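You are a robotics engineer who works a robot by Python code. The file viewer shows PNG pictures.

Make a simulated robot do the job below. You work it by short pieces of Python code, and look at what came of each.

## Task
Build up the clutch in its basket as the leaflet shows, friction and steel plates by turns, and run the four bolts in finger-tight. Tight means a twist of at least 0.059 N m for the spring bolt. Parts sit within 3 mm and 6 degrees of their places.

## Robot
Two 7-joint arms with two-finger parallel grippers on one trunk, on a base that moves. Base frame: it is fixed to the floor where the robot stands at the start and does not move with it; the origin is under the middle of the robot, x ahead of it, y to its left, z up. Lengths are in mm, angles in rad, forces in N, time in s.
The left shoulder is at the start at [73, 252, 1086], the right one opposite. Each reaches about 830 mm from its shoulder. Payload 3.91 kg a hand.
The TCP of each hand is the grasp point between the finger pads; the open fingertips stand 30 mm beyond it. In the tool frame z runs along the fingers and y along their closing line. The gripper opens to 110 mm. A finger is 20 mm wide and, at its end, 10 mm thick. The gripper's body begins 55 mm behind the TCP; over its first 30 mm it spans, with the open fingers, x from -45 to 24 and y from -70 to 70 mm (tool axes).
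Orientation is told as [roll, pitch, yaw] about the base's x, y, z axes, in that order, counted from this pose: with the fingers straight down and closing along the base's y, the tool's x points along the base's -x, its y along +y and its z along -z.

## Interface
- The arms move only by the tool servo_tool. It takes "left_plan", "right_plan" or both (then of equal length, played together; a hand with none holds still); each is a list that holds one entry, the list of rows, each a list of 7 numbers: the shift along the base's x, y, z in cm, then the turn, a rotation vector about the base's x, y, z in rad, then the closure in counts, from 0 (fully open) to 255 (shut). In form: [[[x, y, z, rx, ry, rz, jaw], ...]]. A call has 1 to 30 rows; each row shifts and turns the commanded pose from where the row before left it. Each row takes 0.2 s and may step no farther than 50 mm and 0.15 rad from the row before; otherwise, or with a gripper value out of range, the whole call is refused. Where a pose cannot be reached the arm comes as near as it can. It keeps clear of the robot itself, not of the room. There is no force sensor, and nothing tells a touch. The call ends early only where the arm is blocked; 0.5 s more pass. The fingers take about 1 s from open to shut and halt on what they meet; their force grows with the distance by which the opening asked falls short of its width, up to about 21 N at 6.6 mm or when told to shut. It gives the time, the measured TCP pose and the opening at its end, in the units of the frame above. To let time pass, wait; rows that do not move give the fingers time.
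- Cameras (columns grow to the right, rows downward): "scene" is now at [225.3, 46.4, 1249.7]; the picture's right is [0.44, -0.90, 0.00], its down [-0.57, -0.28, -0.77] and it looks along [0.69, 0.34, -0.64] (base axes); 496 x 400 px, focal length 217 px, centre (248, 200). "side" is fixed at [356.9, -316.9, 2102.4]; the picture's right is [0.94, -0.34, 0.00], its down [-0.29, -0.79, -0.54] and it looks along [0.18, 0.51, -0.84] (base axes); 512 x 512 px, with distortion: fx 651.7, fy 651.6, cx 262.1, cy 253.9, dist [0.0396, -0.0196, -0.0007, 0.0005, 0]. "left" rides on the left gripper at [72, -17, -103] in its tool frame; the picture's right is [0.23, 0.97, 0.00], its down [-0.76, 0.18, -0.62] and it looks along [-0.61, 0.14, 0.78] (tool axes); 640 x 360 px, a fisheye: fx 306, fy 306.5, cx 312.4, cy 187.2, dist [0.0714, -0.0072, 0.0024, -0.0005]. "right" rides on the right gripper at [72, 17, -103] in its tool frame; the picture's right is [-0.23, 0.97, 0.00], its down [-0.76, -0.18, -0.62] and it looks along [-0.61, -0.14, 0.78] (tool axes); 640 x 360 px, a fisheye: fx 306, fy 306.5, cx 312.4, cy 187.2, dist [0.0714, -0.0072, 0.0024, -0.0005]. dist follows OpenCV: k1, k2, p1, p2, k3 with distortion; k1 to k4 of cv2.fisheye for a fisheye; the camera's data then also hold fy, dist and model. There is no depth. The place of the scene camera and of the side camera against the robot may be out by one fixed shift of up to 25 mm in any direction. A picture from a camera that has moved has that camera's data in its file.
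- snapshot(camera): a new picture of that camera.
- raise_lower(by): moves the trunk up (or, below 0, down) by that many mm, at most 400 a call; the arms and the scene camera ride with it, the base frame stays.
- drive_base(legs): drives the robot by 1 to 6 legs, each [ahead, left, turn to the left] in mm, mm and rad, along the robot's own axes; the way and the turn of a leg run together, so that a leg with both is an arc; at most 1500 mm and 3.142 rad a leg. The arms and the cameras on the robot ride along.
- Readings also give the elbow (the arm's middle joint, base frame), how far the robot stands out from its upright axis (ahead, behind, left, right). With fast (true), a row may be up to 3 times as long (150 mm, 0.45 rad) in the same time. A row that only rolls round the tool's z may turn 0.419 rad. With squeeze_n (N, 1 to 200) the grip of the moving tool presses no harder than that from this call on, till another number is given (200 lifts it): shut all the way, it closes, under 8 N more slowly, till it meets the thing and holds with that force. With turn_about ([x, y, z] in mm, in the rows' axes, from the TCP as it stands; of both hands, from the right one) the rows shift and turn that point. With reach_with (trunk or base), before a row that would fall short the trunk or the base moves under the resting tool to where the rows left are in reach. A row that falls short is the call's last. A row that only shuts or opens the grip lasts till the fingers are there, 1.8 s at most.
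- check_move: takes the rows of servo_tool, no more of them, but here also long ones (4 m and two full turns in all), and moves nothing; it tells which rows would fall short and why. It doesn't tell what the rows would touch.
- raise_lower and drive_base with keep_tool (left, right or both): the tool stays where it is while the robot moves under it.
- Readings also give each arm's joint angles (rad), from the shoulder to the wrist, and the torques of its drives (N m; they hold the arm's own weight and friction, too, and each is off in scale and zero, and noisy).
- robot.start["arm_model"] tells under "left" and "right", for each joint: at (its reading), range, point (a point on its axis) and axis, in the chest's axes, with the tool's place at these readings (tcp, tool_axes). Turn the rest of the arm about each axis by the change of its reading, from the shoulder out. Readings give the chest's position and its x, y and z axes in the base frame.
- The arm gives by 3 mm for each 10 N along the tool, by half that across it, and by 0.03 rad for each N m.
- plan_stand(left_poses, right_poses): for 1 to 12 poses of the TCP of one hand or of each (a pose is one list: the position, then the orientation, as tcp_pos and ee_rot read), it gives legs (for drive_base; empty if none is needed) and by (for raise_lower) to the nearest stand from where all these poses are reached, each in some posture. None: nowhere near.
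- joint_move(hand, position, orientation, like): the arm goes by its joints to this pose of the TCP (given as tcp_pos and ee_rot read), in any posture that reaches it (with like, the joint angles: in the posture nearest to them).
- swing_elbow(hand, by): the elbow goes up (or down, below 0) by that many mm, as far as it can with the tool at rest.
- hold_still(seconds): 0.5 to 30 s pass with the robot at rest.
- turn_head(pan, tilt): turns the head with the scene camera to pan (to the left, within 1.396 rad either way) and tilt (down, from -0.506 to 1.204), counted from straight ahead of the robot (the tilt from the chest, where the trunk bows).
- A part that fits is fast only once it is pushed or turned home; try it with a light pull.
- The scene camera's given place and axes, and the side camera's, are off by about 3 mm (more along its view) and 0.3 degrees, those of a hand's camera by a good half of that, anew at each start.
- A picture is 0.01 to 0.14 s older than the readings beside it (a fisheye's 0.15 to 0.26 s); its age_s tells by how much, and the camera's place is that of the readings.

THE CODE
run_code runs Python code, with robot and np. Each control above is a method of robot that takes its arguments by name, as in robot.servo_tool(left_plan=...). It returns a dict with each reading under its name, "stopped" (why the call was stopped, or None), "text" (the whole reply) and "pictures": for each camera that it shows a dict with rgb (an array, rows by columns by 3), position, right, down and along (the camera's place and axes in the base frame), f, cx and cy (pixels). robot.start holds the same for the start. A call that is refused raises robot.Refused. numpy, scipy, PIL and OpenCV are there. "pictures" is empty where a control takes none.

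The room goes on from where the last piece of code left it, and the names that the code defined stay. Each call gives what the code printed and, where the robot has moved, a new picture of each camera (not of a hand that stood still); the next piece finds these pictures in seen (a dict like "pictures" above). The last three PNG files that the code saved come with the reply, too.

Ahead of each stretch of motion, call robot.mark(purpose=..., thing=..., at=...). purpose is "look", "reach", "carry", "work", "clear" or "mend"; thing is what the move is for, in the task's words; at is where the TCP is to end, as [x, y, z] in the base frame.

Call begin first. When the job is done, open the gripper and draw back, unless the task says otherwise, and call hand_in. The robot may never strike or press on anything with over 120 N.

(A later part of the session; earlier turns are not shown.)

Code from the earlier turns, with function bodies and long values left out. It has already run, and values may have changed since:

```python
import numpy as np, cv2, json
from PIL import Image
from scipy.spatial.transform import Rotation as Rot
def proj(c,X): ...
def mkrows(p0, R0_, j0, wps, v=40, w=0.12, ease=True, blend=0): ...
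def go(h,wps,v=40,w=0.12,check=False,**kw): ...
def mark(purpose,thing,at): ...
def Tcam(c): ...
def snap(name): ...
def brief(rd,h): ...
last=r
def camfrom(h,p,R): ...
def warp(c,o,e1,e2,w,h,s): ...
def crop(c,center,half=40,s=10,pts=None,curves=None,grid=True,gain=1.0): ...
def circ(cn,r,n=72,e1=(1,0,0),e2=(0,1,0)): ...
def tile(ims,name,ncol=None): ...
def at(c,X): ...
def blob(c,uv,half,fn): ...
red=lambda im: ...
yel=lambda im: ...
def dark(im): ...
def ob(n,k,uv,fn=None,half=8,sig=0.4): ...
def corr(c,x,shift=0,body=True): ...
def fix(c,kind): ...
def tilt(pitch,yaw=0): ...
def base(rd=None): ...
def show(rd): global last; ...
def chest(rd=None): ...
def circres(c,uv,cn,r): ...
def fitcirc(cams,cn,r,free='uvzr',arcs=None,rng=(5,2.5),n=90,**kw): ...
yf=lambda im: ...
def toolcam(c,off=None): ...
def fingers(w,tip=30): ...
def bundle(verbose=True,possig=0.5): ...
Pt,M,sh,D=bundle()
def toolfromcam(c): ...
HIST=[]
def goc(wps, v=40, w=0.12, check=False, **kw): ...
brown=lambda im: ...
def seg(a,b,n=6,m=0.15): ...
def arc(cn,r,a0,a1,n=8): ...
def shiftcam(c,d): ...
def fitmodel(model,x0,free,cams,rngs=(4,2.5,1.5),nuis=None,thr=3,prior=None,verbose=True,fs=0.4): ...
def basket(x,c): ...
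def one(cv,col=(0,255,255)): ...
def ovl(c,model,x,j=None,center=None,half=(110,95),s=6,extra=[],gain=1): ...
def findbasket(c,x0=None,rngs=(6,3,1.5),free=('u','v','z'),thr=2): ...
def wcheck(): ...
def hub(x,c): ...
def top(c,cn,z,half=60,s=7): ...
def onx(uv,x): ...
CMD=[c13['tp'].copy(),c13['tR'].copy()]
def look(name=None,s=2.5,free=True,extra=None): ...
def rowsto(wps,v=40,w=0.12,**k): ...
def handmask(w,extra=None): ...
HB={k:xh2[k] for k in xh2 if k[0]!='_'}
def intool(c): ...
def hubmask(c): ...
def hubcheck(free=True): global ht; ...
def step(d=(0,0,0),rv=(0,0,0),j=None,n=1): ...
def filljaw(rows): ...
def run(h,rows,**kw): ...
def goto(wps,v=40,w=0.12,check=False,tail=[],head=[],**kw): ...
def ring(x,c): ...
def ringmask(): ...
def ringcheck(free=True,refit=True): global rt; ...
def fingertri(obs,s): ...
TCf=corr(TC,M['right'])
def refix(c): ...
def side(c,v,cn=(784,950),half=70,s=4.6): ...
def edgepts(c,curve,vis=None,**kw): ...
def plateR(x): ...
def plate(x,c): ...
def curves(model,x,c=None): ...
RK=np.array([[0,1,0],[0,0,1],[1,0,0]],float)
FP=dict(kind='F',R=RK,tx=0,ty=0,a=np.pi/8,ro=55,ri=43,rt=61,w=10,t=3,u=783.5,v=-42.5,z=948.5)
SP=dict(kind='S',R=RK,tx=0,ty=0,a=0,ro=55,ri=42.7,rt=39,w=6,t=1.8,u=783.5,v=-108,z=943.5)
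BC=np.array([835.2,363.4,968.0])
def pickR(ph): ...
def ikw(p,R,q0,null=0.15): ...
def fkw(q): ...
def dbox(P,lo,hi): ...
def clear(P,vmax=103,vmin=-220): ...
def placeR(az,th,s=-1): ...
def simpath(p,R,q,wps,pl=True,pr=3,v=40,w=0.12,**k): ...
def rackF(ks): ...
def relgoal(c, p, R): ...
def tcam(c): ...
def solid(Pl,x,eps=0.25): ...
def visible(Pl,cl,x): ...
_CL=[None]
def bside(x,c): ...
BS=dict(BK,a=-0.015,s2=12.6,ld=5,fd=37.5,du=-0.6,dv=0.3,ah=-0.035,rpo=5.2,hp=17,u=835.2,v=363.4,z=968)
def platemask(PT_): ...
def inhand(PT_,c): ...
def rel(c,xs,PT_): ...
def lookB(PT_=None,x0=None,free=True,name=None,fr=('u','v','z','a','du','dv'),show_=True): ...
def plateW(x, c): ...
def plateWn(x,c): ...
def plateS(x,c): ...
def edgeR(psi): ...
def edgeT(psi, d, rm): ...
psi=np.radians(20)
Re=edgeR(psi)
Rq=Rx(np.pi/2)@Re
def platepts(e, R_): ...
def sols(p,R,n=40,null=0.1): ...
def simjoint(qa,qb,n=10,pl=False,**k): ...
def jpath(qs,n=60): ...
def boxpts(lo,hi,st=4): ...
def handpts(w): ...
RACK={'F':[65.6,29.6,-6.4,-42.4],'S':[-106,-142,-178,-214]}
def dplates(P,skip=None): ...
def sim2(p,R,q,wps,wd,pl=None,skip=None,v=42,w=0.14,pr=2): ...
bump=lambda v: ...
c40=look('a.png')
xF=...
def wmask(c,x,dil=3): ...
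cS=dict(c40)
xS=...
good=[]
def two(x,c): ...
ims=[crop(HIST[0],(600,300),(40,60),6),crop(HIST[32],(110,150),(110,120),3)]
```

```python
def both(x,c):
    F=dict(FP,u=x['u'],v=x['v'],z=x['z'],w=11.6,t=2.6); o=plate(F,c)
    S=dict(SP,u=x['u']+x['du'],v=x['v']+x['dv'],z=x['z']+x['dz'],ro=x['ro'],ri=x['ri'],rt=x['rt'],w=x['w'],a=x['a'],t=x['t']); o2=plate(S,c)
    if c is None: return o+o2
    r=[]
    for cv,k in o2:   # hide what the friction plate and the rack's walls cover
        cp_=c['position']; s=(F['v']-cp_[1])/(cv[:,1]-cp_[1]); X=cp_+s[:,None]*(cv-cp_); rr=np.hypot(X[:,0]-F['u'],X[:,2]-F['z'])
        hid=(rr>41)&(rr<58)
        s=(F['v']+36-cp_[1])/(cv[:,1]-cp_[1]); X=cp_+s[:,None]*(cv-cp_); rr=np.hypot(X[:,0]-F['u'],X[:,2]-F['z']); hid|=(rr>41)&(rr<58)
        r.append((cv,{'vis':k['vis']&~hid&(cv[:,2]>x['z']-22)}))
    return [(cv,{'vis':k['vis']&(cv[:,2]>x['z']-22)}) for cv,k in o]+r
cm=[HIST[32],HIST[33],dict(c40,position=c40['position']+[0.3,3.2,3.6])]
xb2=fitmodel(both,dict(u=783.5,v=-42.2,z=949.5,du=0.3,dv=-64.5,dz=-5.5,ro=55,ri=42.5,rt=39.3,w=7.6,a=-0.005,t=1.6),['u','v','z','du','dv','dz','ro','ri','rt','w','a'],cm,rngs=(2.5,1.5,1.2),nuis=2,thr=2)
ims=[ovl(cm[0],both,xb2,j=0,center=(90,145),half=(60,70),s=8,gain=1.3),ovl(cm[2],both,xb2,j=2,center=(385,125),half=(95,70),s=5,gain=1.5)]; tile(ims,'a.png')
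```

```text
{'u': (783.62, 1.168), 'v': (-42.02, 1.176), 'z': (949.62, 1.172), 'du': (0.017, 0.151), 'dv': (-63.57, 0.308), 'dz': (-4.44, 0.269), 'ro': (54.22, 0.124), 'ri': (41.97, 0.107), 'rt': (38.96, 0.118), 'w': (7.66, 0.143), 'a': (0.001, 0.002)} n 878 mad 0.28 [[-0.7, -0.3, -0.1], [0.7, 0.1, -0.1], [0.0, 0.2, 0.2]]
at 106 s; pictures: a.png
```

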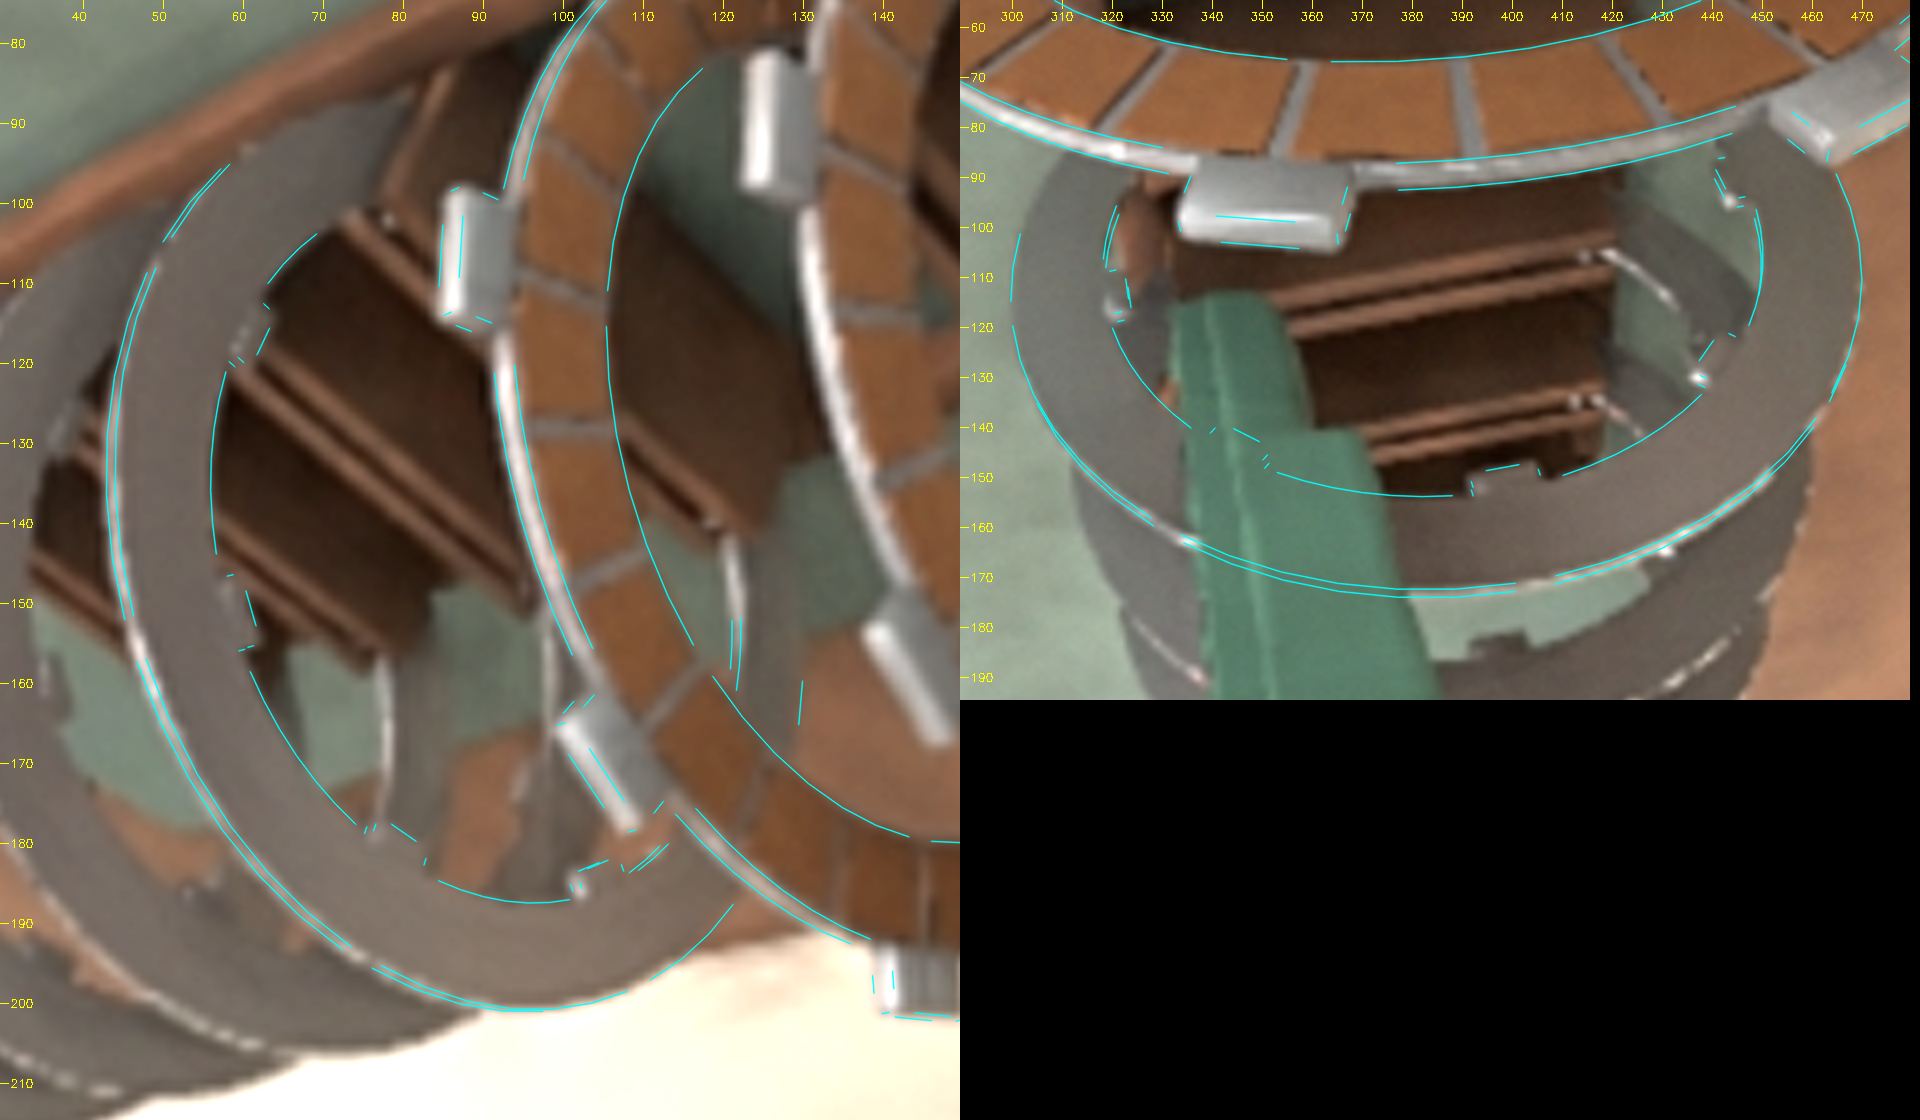

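```python
SP.update(ro=54.2,ri=42.0,rt=39.0,w=7.7,t=1.6); FP.update(w=11.6,t=2.6)
def fitS(c,x0,mask=None,free=('u','v','z'),rngs=(3,2,1.5)):
    cc=dict(c)
    if mask is not None: cc['mask']=np.maximum(c['mask'],mask)
    def m(x,c_):
        o=plate(x,c_)
        return o if c_ is None else [(cv,{'vis':k['vis']&(cv[:,2]>x['z']-17)}) for cv,k in o]
    return fitmodel(m,x0,list(free),[cc],rngs=rngs,thr=2)
xS=fitS(c40,dict(SP,u=783.3,v=-109,z=941.4),wmask(c40,xF))
eS=edgeT(psi,7,46.6)
Sc=np.array([783.4,-109.0,941.4]); goal=relgoal(c40,Sc-Re@eS,Re)[0]; print(goal)
r=goto([(goal-36*Re[:,2],Re,None,14),(goal,Re,None,12)],tail=step())
c41=look()
off=c41['tp']-(Sc-Re@eS)
xF1=fitmodel(plate,dict(xF,u=xF['u']+off[0],v=xF['v']+off[1],z=xF['z']+off[2]),['u','v','z'],[c41],rngs=(5,3,1.5))
xS1=fitS(c41,dict(SP,u=xF1['u'],v=xF1['v']-63.6,z=xF1['z']-4.4),wmask(c41,xF1))
for S_ in(np.array([xS1[k] for k in'uvz']),np.array([xF1[k] for k in'uvz'])+[0,-63.6,-4.4]): print('error',(S_-c41['tR']@eS-c41['tp']).round(2))
Image.fromarray(ovl(c41,plate,xS1,center=(385,130),half=(160,125),s=5,extra=curves(plate,xF1,c41),gain=1.4)).save('a.png')
```

```text
{'u': (783.23, 0.076), 'v': (-109.29, 0.244), 'z': (941.23, 0.189)} n 115 mad 0.33 
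[736.11 -95.58 957.42]
right t 107.8 T [735.8 -94.6 956.4] rpy [-0.003, -0.35, -1.574] open 27.2 q [ 1.48  1.64 -1.61  1.55 -1.86  1.4  -1.05] elb [ 460. -124. 1238.] stop None {}
look 40 tcp [735.9  -95.81 957.3 ] [-0.0018, -0.35, -1.5734] meas-cmd [-0.21 -0.23 -0.12] [-0.0009, 0.0017, -0.0032]
{'u': (782.75, 0.064), 'v': (-44.61, 0.075), 'z': (946.78, 0.09)} n 76 mad 0.58 
{'u': (782.95, 0.094), 'v': (-107.83, 0.251), 'z': (943.54, 0.232)} n 27 mad 0.18 
error [0.52 0.8  2.74]
error [0.32 0.42 1.57]
at 108 s; pictures: scene, right, side, a.png
```

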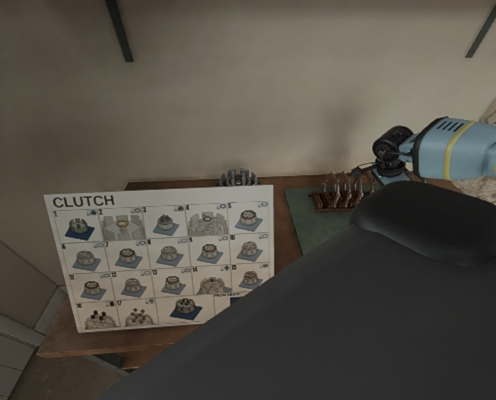

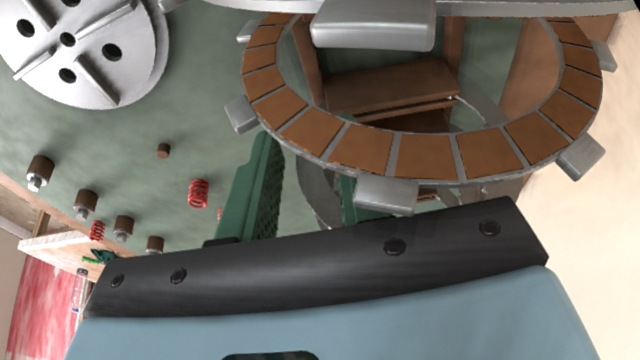

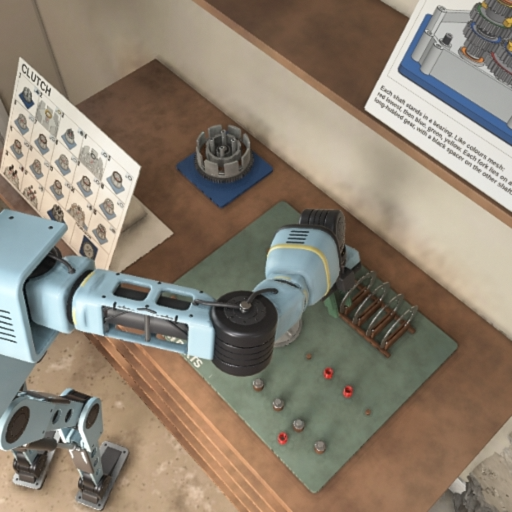

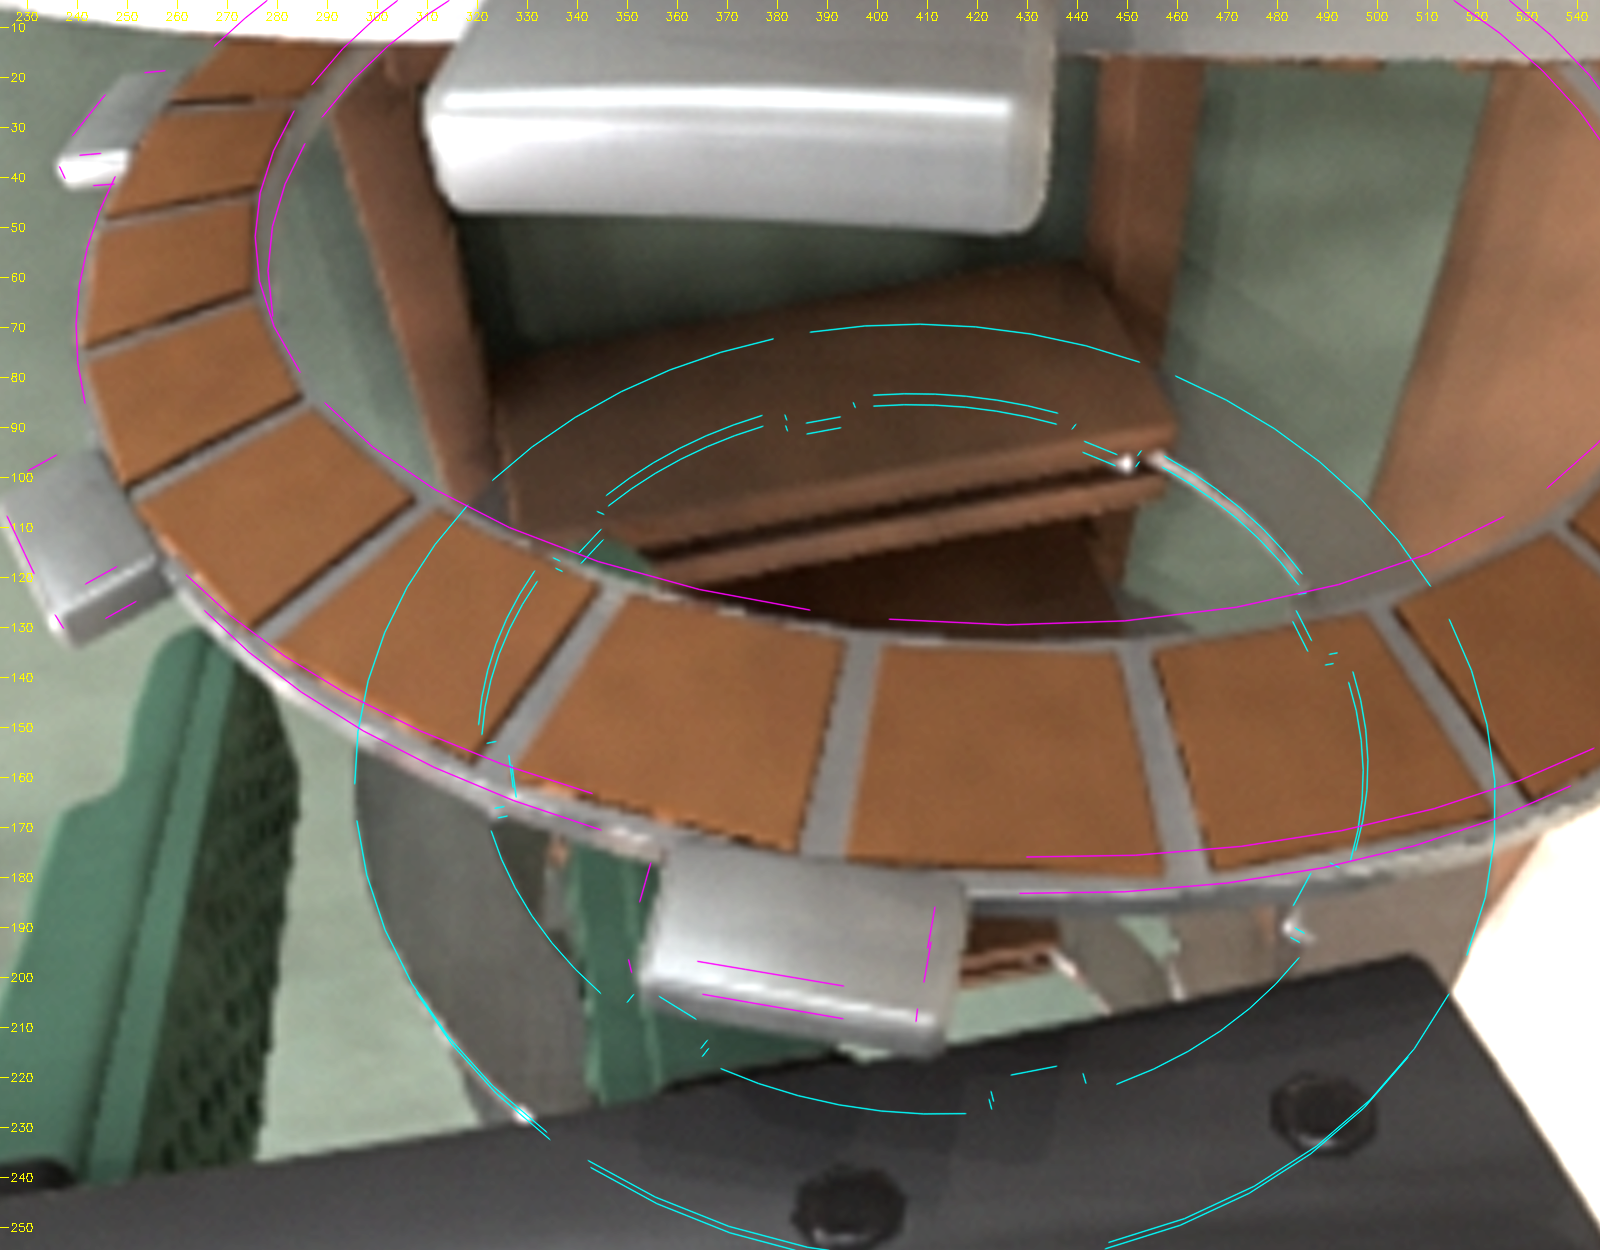

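```python
cc=dict(c41); m=c41['mask'].copy(); m[:20]=1; m[:55,305:440]=1; cc['mask']=m
xF1=fitmodel(plate,xF1,['u','v','z','tx','ty'],[cc],rngs=(7,4,2,1.5))
print('error',(np.array([xF1[k] for k in'uvz'])+[0,-63.6,-4.4]-c41['tR']@eS-c41['tp']).round(2))
r=run('right',step(j=255))
c42=look(free=False)
xS2=fitS(c42,xS1,wmask(c42,xF1))
Image.fromarray(ovl(c42,plate,xS2,center=(385,130),half=(160,125),s=5,extra=curves(plate,xF1,c42),gain=1.4)).save('a.png')
```

```text
{'u': (782.97, 0.05), 'v': (-44.04, 0.061), 'z': (948.43, 0.042), 'tx': (-0.001, 0.001), 'ty': (-0.005, 0.002)} n 130 mad 0.4 
error [0.54 0.99 3.23]
right t 108.4 T [735.7 -94.6 956.4] rpy [-0.003, -0.35, -1.574] open 13.9 q [ 1.48  1.64 -1.61  1.55 -1.86  1.4  -1.05] elb [ 460. -124. 1238.] stop None {}
look 41 tcp [735.79 -95.76 957.3 ] [-0.0022, -0.3499, -1.5732] meas-cmd [-0.27 -0.12 -0.1 ] [-0.0006, 0.0017, -0.0025]
{'u': (782.53, 0.18), 'v': (-106.39, 0.313), 'z': (945.35, 0.289)} n 14 mad 0.22
at 108 s; pictures: scene, right, side, a.png
```

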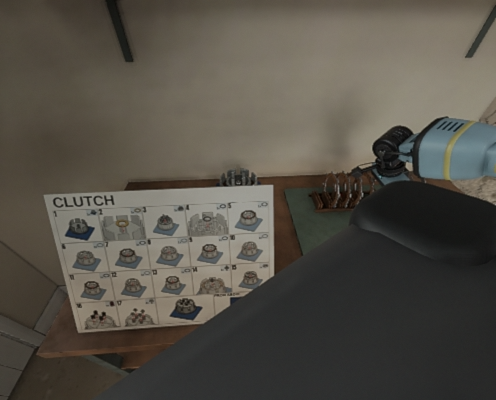

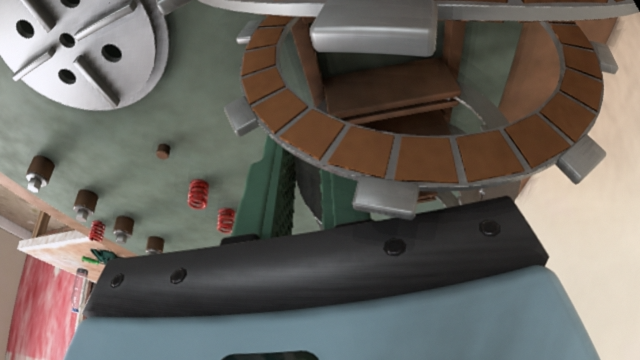

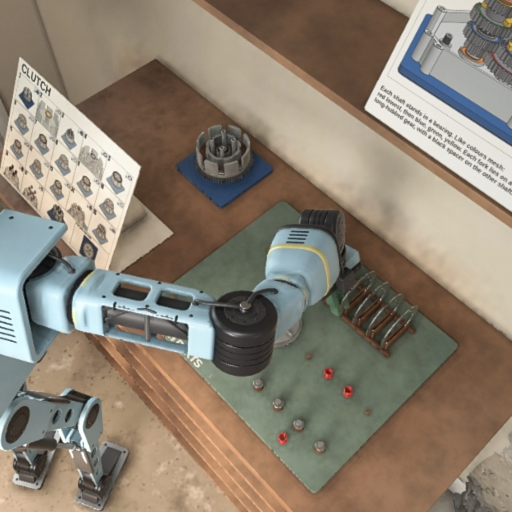

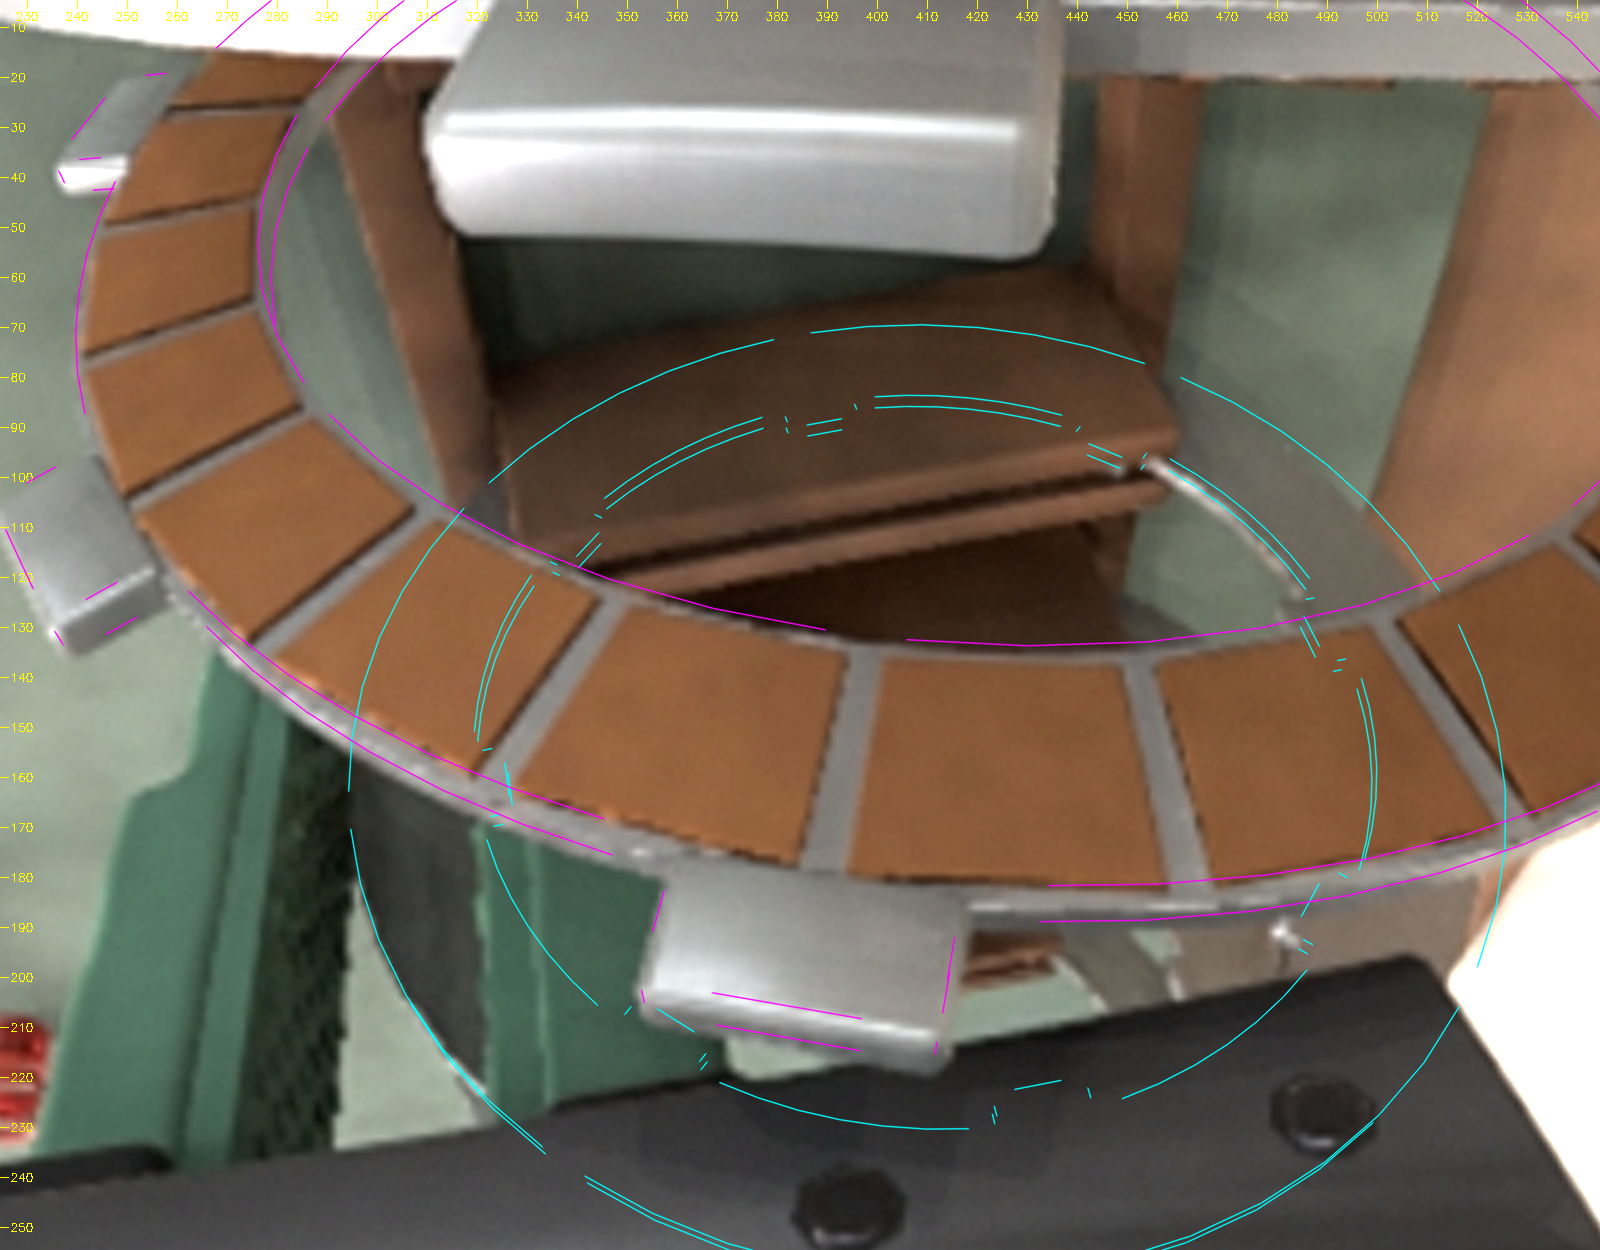

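```python
def dbasket(P,B_=None,ah=-0.03):
    B_=BC if B_ is None else B_; Q=P-B_; o={}
    o['post']=min(np.hypot(np.maximum(np.hypot(Q[:,0]-25*np.cos(a),Q[:,1]-25*np.sin(a))-5.1,0),np.maximum(Q[:,2]-17,0)).min() for a in ah+np.pi/4+np.arange(4)*np.pi/2)
    rr=np.hypot(Q[:,0],Q[:,1]); o['rim']=np.hypot(np.maximum(np.maximum(rr-62.7,58.3-rr),0),np.maximum(Q[:,2],0)).min()
    o['drum']=np.hypot(np.maximum(np.maximum(rr-41.1,33.8-rr),0),np.maximum(Q[:,2]+7.7,0)).min()
    return {k:round(float(v),1) for k,v in o.items()}
eS1=eS+Re.T@np.array([0.2,1.0,3.0])
for w_ in(14,20,24):
    for h in(10,8): print(w_,h,dbasket(handpts(w_)@Rq.T+BC+[0,0,h]-Rq@eS1))
def viaplate(cn,R,e): return np.array(cn,float)-R@e
def carry(p0,R0_,e,Rend,h=34,lift=42,mids=None):
    c0=p0+R0_@e; rv=Rot.from_matrix(Rend@R0_.T).as_rotvec(); Rs=lambda s: Rot.from_rotvec(rv*s).as_matrix()@R0_
    w=[(p0+[0,0,lift*0.4],R0_,None,20),(p0+[0,0,lift],R0_,None,30)]
    for cn,s in mids(c0): w.append((viaplate(cn,Rs(s),e),Rs(s)))
    w.append((viaplate(BC+[0,0,h],Rend,e),Rend,None,25)); return w
midsS=lambda c0:[(c0+[0,2,85],0.15),((783,c0[1]+30,1062),0.36),((788,c0[1]+110,1066),0.58),((808,200,1048),0.86),((830,335,1022),1.0)]
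wps=carry(CMD[0],Re,eS1,Rq,mids=midsS)
sim2(CMD[0],Re,last['right_joint angles'],wps,14,pl=platepts(eS1,Re)*1,skip=-106,pr=1)
```

```text
14 10 {'post': 2.2, 'rim': 2.0, 'drum': 9.7}
14 8 {'post': 2.2, 'rim': 0.0, 'drum': 7.7}
20 10 {'post': 0.0, 'rim': 2.0, 'drum': 9.7}
20 8 {'post': 0.0, 'rim': 0.0, 'drum': 7.7}
24 10 {'post': 0.0, 'rim': 2.0, 'drum': 9.7}
24 8 {'post': 0.0, 'rim': 0.0, 'drum': 7.7}
   0 [736. -96. 968.] [ 1.49  1.65 -1.59  1.55 -1.86  1.42 -1.07] 0.0 {'rack': 8, 'walls': 0, 'bask': 284, 'leaf': 162, 'table': -1, 'wall': 101}
   1 [736. -96. 994.] [ 1.53  1.67 -1.54  1.57 -1.86  1.5  -1.09] 0.0 {'rack': 17, 'walls': 0, 'bask': 290, 'leaf': 162, 'table': 18, 'wall': 101}
   2 [ 736.  -96. 1021.] [ 1.57  1.7  -1.5   1.54 -1.76  1.53 -1.18] 0.0 {'rack': 26, 'walls': 10, 'bask': 304, 'leaf': 162, 'table': 43, 'wall': 101}
   3 [ 736.  -96. 1046.] [ 1.62  1.73 -1.45  1.49 -1.64  1.56 -1.27] 0.0 {'rack': 32, 'walls': 36, 'bask': 326, 'leaf': 162, 'table': 69, 'wall': 101}
   4 [ 736.  -87. 1060.] [ 1.65  1.74 -1.44  1.45 -1.52  1.57 -1.33] 0.0 {'rack': 27, 'walls': 57, 'bask': 345, 'leaf': 162, 'table': 90, 'wall': 101}
   5 [ 736.  -78. 1075.] [ 1.68  1.74 -1.43  1.41 -1.4   1.58 -1.37] 0.0 {'rack': 7, 'walls': 73, 'bask': 353, 'leaf': 162, 'table': 106, 'wall': 101}
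   6 [ 737.  -56. 1081.] [ 1.7   1.74 -1.44  1.39 -1.27  1.56 -1.38] 0.0 {'rack': 5, 'walls': 87, 'bask': 324, 'leaf': 162, 'table': 120, 'wall': 100}
   7 [ 739.  -27. 1082.] [ 1.71  1.73 -1.47  1.4  -1.13  1.51 -1.38] 0.0 {'rack': 8, 'walls': 96, 'bask': 288, 'leaf': 162, 'table': 129, 'wall': 98}
   8 [ 742.    3. 1083.] [ 1.72  1.72 -1.51  1.41 -1.    1.45 -1.39] 0.0 {'rack': 15, 'walls': 103, 'bask': 253, 'leaf': 162, 'table': 136, 'wall': 96}
   9 [ 746.   43. 1079.] [ 1.71  1.7  -1.55  1.46 -0.91  1.36 -1.37] 0.0 {'rack': 21, 'walls': 107, 'bask': 209, 'leaf': 162, 'table': 140, 'wall': 91}
   10 [ 750.   84. 1074.] [ 1.71  1.66 -1.59  1.49 -0.82  1.26 -1.37] 0.0 {'rack': 39, 'walls': 108, 'bask': 168, 'leaf': 162, 'table': 141, 'wall': 87}
   11 [ 754.  124. 1070.] [ 1.7   1.62 -1.62  1.52 -0.72  1.15 -1.38] 0.0 {'rack': 60, 'walls': 122, 'bask': 128, 'leaf': 162, 'table': 142, 'wall': 83}
   12 [ 759.  164. 1065.] [ 1.68  1.56 -1.65  1.54 -0.61  1.05 -1.42] 0.0 {'rack': 56, 'walls': 128, 'bask': 94, 'leaf': 162, 'table': 144, 'wall': 79}
   13 [ 764.  204. 1059.] [ 1.65  1.5  -1.68  1.54 -0.51  0.96 -1.48] 0.0 {'rack': 62, 'walls': 129, 'bask': 70, 'leaf': 156, 'table': 144, 'wall': 74}
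   14 [ 770.  243. 1051.] [ 1.62  1.42 -1.69  1.53 -0.41  0.88 -1.54] 0.0 {'rack': 50, 'walls': 127, 'bask': 48, 'leaf': 144, 'table': 139, 'wall': 67}
   15 [ 777.  282. 1042.] [ 1.57  1.33 -1.68  1.5  -0.31  0.81 -1.62] 0.0 {'rack': 46, 'walls': 125, 'bask': 41, 'leaf': 128, 'table': 132, 'wall': 61}
   16 [ 783.  322. 1034.] [ 1.52  1.23 -1.65  1.45 -0.21  0.76 -1.7 ] 0.0 {'rack': 41, 'walls': 121, 'bask': 30, 'leaf': 105, 'table': 121, 'wall': 54}
   17 [ 787.  341. 1020.] [ 1.5   1.18 -1.65  1.41 -0.19  0.74 -1.72] 0.0 {'rack': 40, 'walls': 115, 'bask': 15, 'leaf': 96, 'table': 107, 'wall': 50}
   18 [ 788.  350. 1014.] [ 1.49  1.15 -1.65  1.39 -0.18  0.73 -1.73] 0.0 {'rack': 41, 'walls': 112, 'bask': 9, 'leaf': 94, 'table': 101, 'wall': 49}
  min {'rack': 5, 'walls': 0, 'bask': 9, 'leaf': 94, 'table': -1, 'wall': 49} rows 19
at 108 s; pictures: none, as the robot has not moved
```

```python
midsS=lambda c0:[(c0+[0,1,90],0.13),((783,c0[1]+26,1068),0.36),((788,c0[1]+110,1072),0.6),((808,200,1048),0.88),((830,335,1022),1.0)]
wps=carry(CMD[0],Re,eS1,Rq,h=31,mids=midsS)
mark('carry','steel plate',viaplate(BC+[0,0,10],Rq,eS1))
r=goto(wps,v=42,w=0.13,tail=step(n=2)); RACK['S'].remove(-106)
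c43=look('a.png')
```

```text
right t 112.9 T [ 791.4  353.5 1012. ] rpy [-0.009, 1.221, -1.58] open 13.9 q [ 1.54  1.14 -1.72  1.39 -0.13  0.72 -1.77] elb [ 573.   -5. 1195.] stop None {}
look 42 tcp [ 790.76  353.27 1012.61] [-0.0017, 1.2204, -1.5702] meas-cmd [2.36 3.3  1.95] [-0.0013, 0.0006, 0.0021]
at 113 s; pictures: scene, right, side, a.png
```

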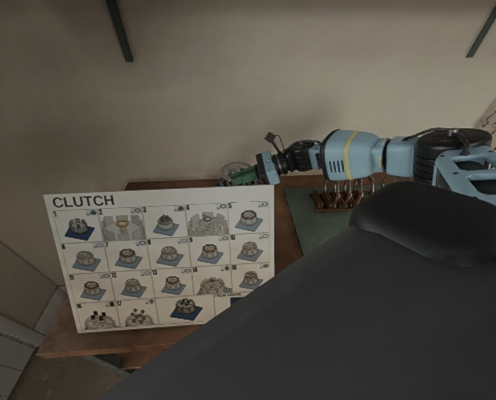

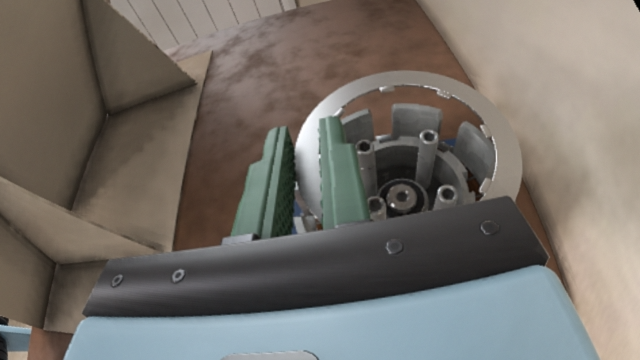

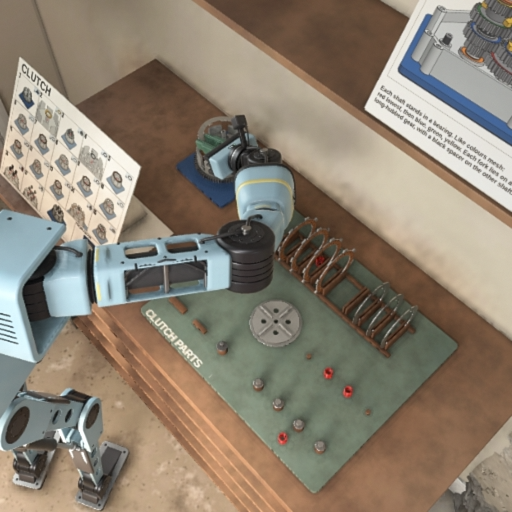

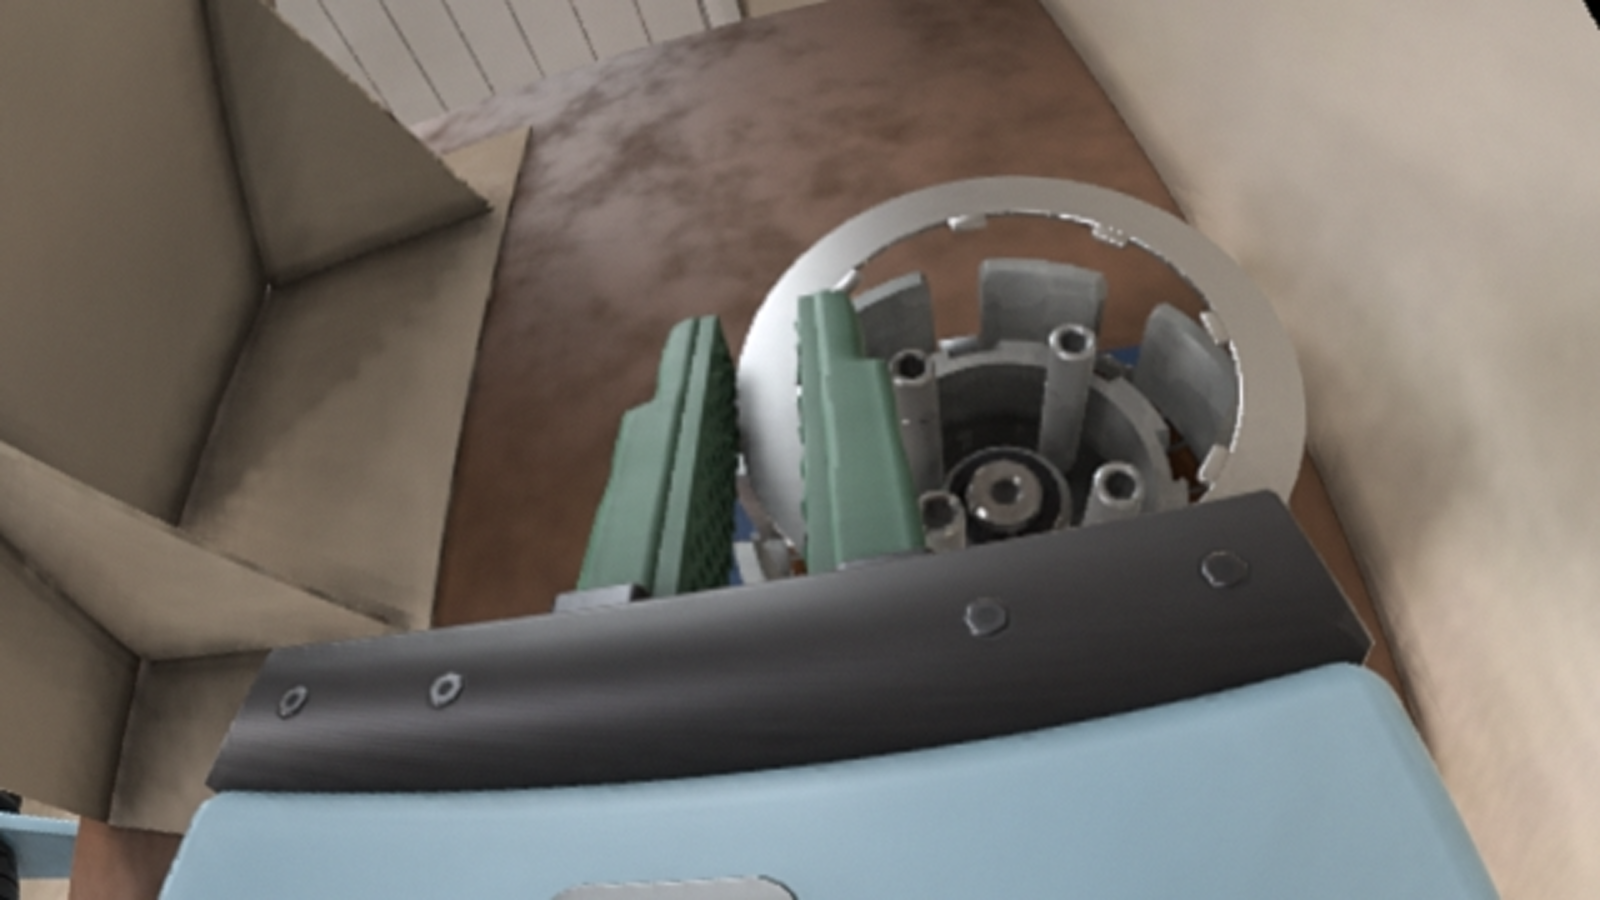

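```python
print(HB)
def inT(P0,e,R_):  # plate description in the tool frame; its axes: those of a plate in the rack
    return dict(P0,u=e[0],v=e[1],z=e[2],R=R_.T@RK,tx=0,ty=0)
def fitheld(c,PT_,pr=0.05,rngs=(5,3,1.5)):
    return fitmodel(plate,PT_,['u','v','z','tx','ty','a'],[tcam(c)],rngs=rngs,thr=2.5,prior={'tx':(0,pr),'ty':(0,pr)})
PS=fitheld(c43,inT(SP,eS1,Re)); print(eS1)
def hub2(x,c):
    cn=np.array([x['u'],x['v'],x['z']]); out=[]  # z: the basket's rim
    for k in range(4):
        a=x['ah']+np.pi/4+k*np.pi/2; pc=cn+[25*np.cos(a),25*np.sin(a),x['hp']]
        out.append(circ(pc+[0,0,-0.5],x['pi'],16))
        if c is not None: _CL[0]=c['position']
        d=(_CL[0]-pc)*[1,1,0]; an=np.arctan2(-d[1],-d[0]); out.append(arc(pc,x['rpo'],an-1.3,an+1.3,9))
    zd=np.array([0,0,-x['hd']]); cv=[circ(cn+zd,x['di'],90)]+[arc(cn+zd,x['do'],x['ah']+k*np.pi/4+0.2,x['ah']+(k+1)*np.pi/4-0.2,6) for k in range(8)]
    if c is None: return out+cv
    xx=dict(BS,du=0,dv=0,ah=x['ah']); return out+[(l,{'vis':visible(l-cn+[0,0,0.3],c['position']-cn,xx)}) for l in cv]
H2=dict(u=BC[0],v=BC[1],z=BC[2],ah=-0.03,hp=16.8,pi=HB['pi'],rpo=5.0,hd=7.7,di=33.8,do=41.1)
c=c43; c['mask']=np.maximum(handmask(c['open']),platemask(PS))
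h43=fitmodel(hub2,H2,['u','v','z','ah'],[c],rngs=(7,4,2,1.5),thr=2)
b43=fitmodel(bside,dict(BS,u=h43['u'],v=h43['v'],z=h43['z']),['u','v','z','a'],[c],rngs=(3,2,1.5),thr=2)
ims=[ovl(c,hub2,h43,center=(410,140),half=(120,80),s=7,extra=[inhand_ for inhand_ in [k@c['tR'].T+c['tp'] for k in curves(plate,PS,TCf)]],gain=1.2)]; tile(ims,'a.png')
```

```text
{'u': np.float64(633.4835702756121), 'v': np.float64(121.1512917770229), 'z': np.float64(940.5534196570044), 'a': np.float64(-0.0020479270138241876), 'rp': 25, 'pi': 3.0, 'hd': np.float64(24.709826169291073), 'di': np.float64(33.83331473917536), 'hb': np.float64(35.30627203635136), 'rb': np.float64(15.81602258520307), 'hf': np.float64(49.29313225818555), 'rf': np.float64(54.03836237408265), 'do': np.float64(41.19565722222003)}
{'u': (-6.59, 0.182), 'v': (45.55, 0.117), 'z': (16.84, 0.185), 'tx': (0.01, 0.003), 'ty': (-0.001, 0.005), 'a': (-0.012, 0.003)} n 136 mad 0.33 
[-6.36 46.8  16.61]
{'u': (835.16, 0.096), 'v': (363.4, 0.209), 'z': (970.03, 0.305), 'ah': (-0.027, 0.003)} n 127 mad 0.2 
{'u': (835.91, 0.082), 'v': (363.57, 0.195), 'z': (969.49, 0.237), 'a': (0.007, 0.002)} n 196 mad 0.42
at 113 s; pictures: a.png
```

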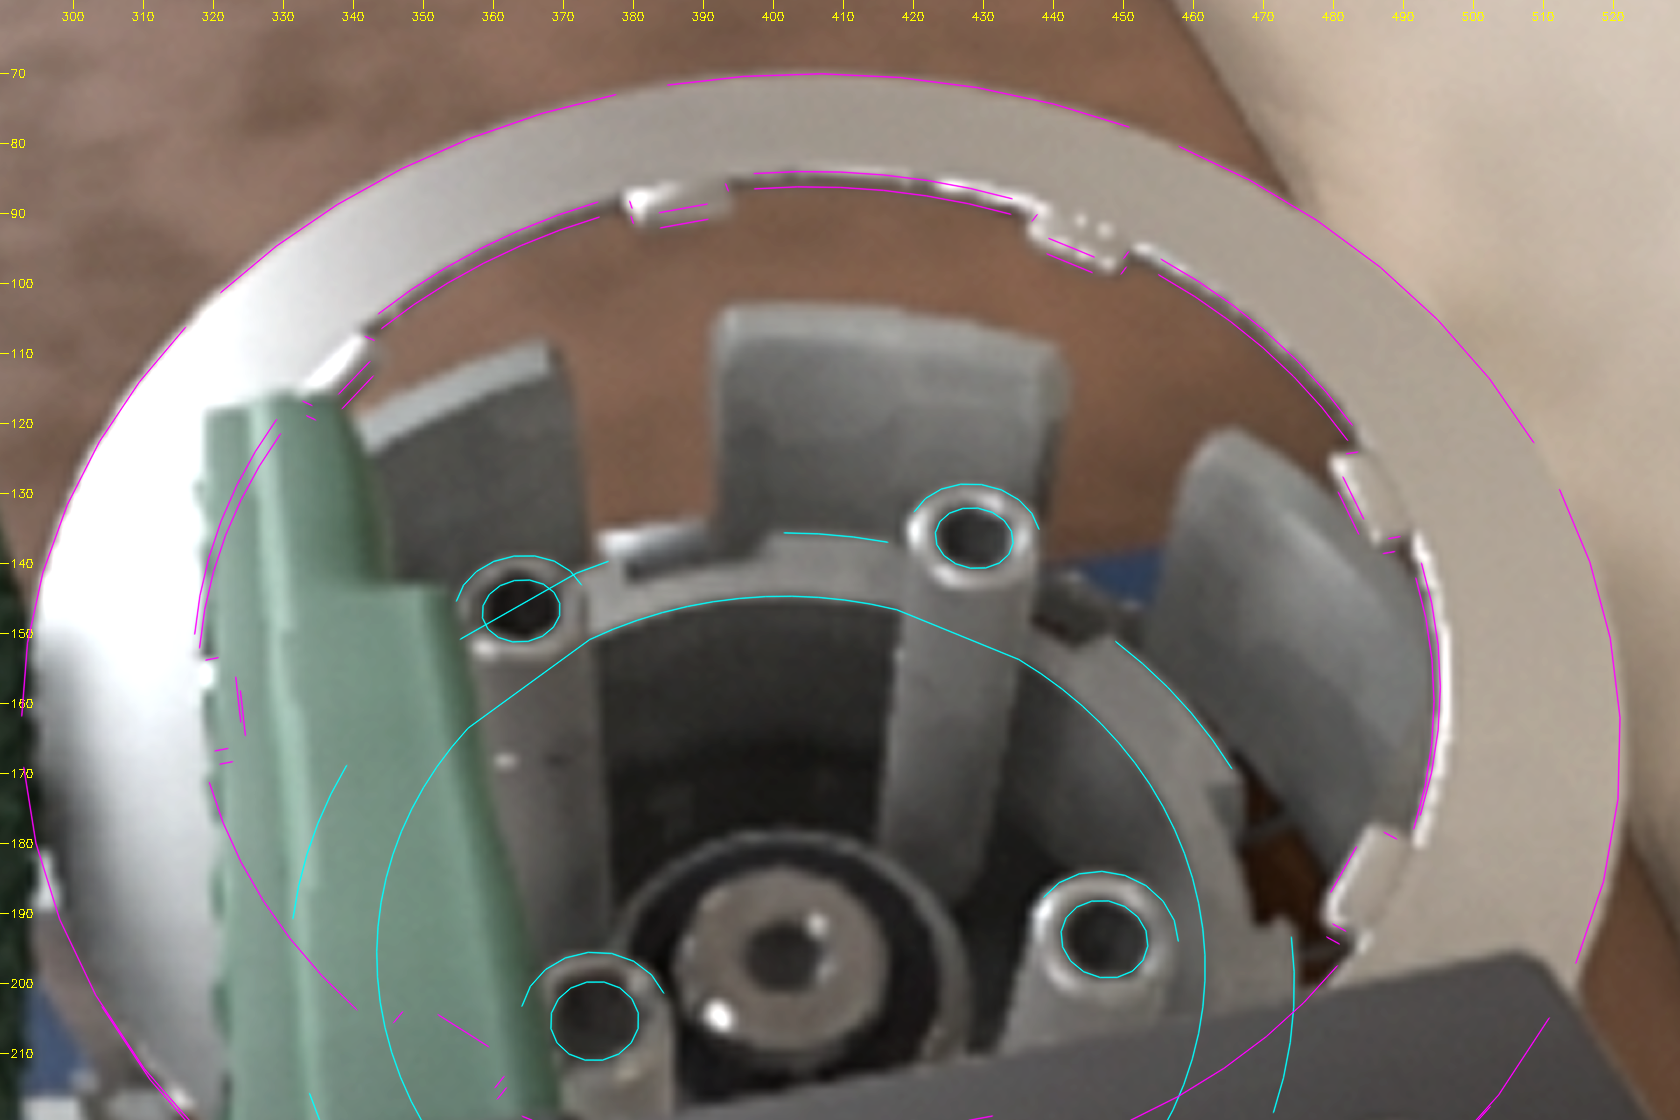

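```python
def pstate(c,PT_,X,ang,pr=True):
    cn=inhand(PT_,c); Rw=c['tR']@plateR(PT_); n=Rw[:,2]*np.sign(Rw[2,2]); yaw=np.arctan2(Rw[1,0],Rw[0,0]); dy=(yaw-ang+np.pi/8)%(np.pi/4)-np.pi/8
    d=cn-np.array([X['u'],X['v'],X['z']]); tilt=np.cross(n,[0,0,1.])
    fing=min((c['tp']+c['tR']@np.array([-10,y,30.]))[2] for y in(-7,-17))-X['z']
    if pr: print('plate-axis',d.round(2),'yaw err %.4f'%dy,'tilt fix',tilt[:2].round(4),'finger corner over rim %.1f'%fing)
    return d,Rot.from_rotvec(tilt+[0,0,-dy]).as_matrix(),fing
def pgoal(c,PT_,X,ang,h,off=(0,0),gain=1.0):
    d,dR,f=pstate(c,PT_,X,ang,False); e=np.array([PT_[k] for k in'uvz']); dR=Rot.from_rotvec(Rot.from_matrix(dR).as_rotvec()*gain).as_matrix()
    p=np.array([X['u']+off[0],X['v']+off[1],X['z']+h])-dR@c['tR']@e
    return CMD[0]+p-c['tp'],dR@CMD[1]
pstate(c43,PS,h43,h43['ah'])
g=pgoal(c43,PS,h43,h43['ah'],10.5,off=(-0.5,0)); print(g[0]-CMD[0])
r=goto([(g[0]+[0,0,17],g[1],None,6),(g[0],g[1],None,7)],tail=step(n=2))
def lookH(PT_,x0=None,free=True,refit=True):
    c=look(free=free)
    if PT_ is not None:
        if refit: PT_=fitheld(c,PT_,rngs=(2,1.5))
        c['mask']=np.maximum(c['mask'],platemask(PT_))
    x0=dict(x0 or H2)
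    h=fitmodel(hub2,x0,['u','v','z','ah'],[c],rngs=(7,4,2,1.5),thr=2)
    ex=[k@c['tR'].T+c['tp'] for k in curves(plate,PT_,TCf)] if PT_ is not None else []
    Image.fromarray(ovl(c,hub2,h,center=(410,140),half=(130,85),s=6,extra=ex,gain=1.2)).save('a.png')
    return c,h,PT_
c44,h44,PS2=lookH(PS,h43); pstate(c44,PS2,h44,h44['ah']); pstate(c44,PS,h44,h44['ah'])
print(dbasket(handpts(19)@c44['tR'].T+c44['tp'],np.array([h44[k] for k in'uvz']),h44['ah']))
```

```text
plate-axis [ 1.11  3.52 30.58] yaw err 0.0179 tilt fix [0.   0.01] finger corner over rim 22.9
[ -1.72  -2.74 -19.66]
right t 114.4 T [789.3 349.7 990.6] rpy [-0.033, 1.228, -1.621] open 13.9 q [ 1.47  1.13 -1.69  1.38 -0.1   0.71 -1.82] elb [ 569.   -6. 1185.] stop None {}
look 43 tcp [790.56 350.3  991.24] [-0.027, 1.2256, -1.6175] meas-cmd [ 3.3   2.24 -0.24] [0.0017, -0.0009, -0.0039]
{'u': (-6.42, 0.206), 'v': (45.37, 0.142), 'z': (16.57, 0.223), 'tx': (0.013, 0.003), 'ty': (-0.004, 0.005), 'a': (-0.015, 0.003)} n 142 mad 0.48 
{'u': (836.95, 0.083), 'v': (364.0, 0.184), 'z': (969.37, 0.218), 'ah': (-0.031, 0.002)} n 138 mad 0.21 
plate-axis [-0.85 -1.25  9.81] yaw err -0.0055 tilt fix [0. 0.] finger corner over rim 2.4
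plate-axis [-0.67 -1.05  9.56] yaw err -0.0024 tilt fix [-0.  0.] finger corner over rim 2.4
{'post': 0.0, 'rim': 2.4, 'drum': 9.9}
at 114 s; pictures: scene, right, side, a.png
```

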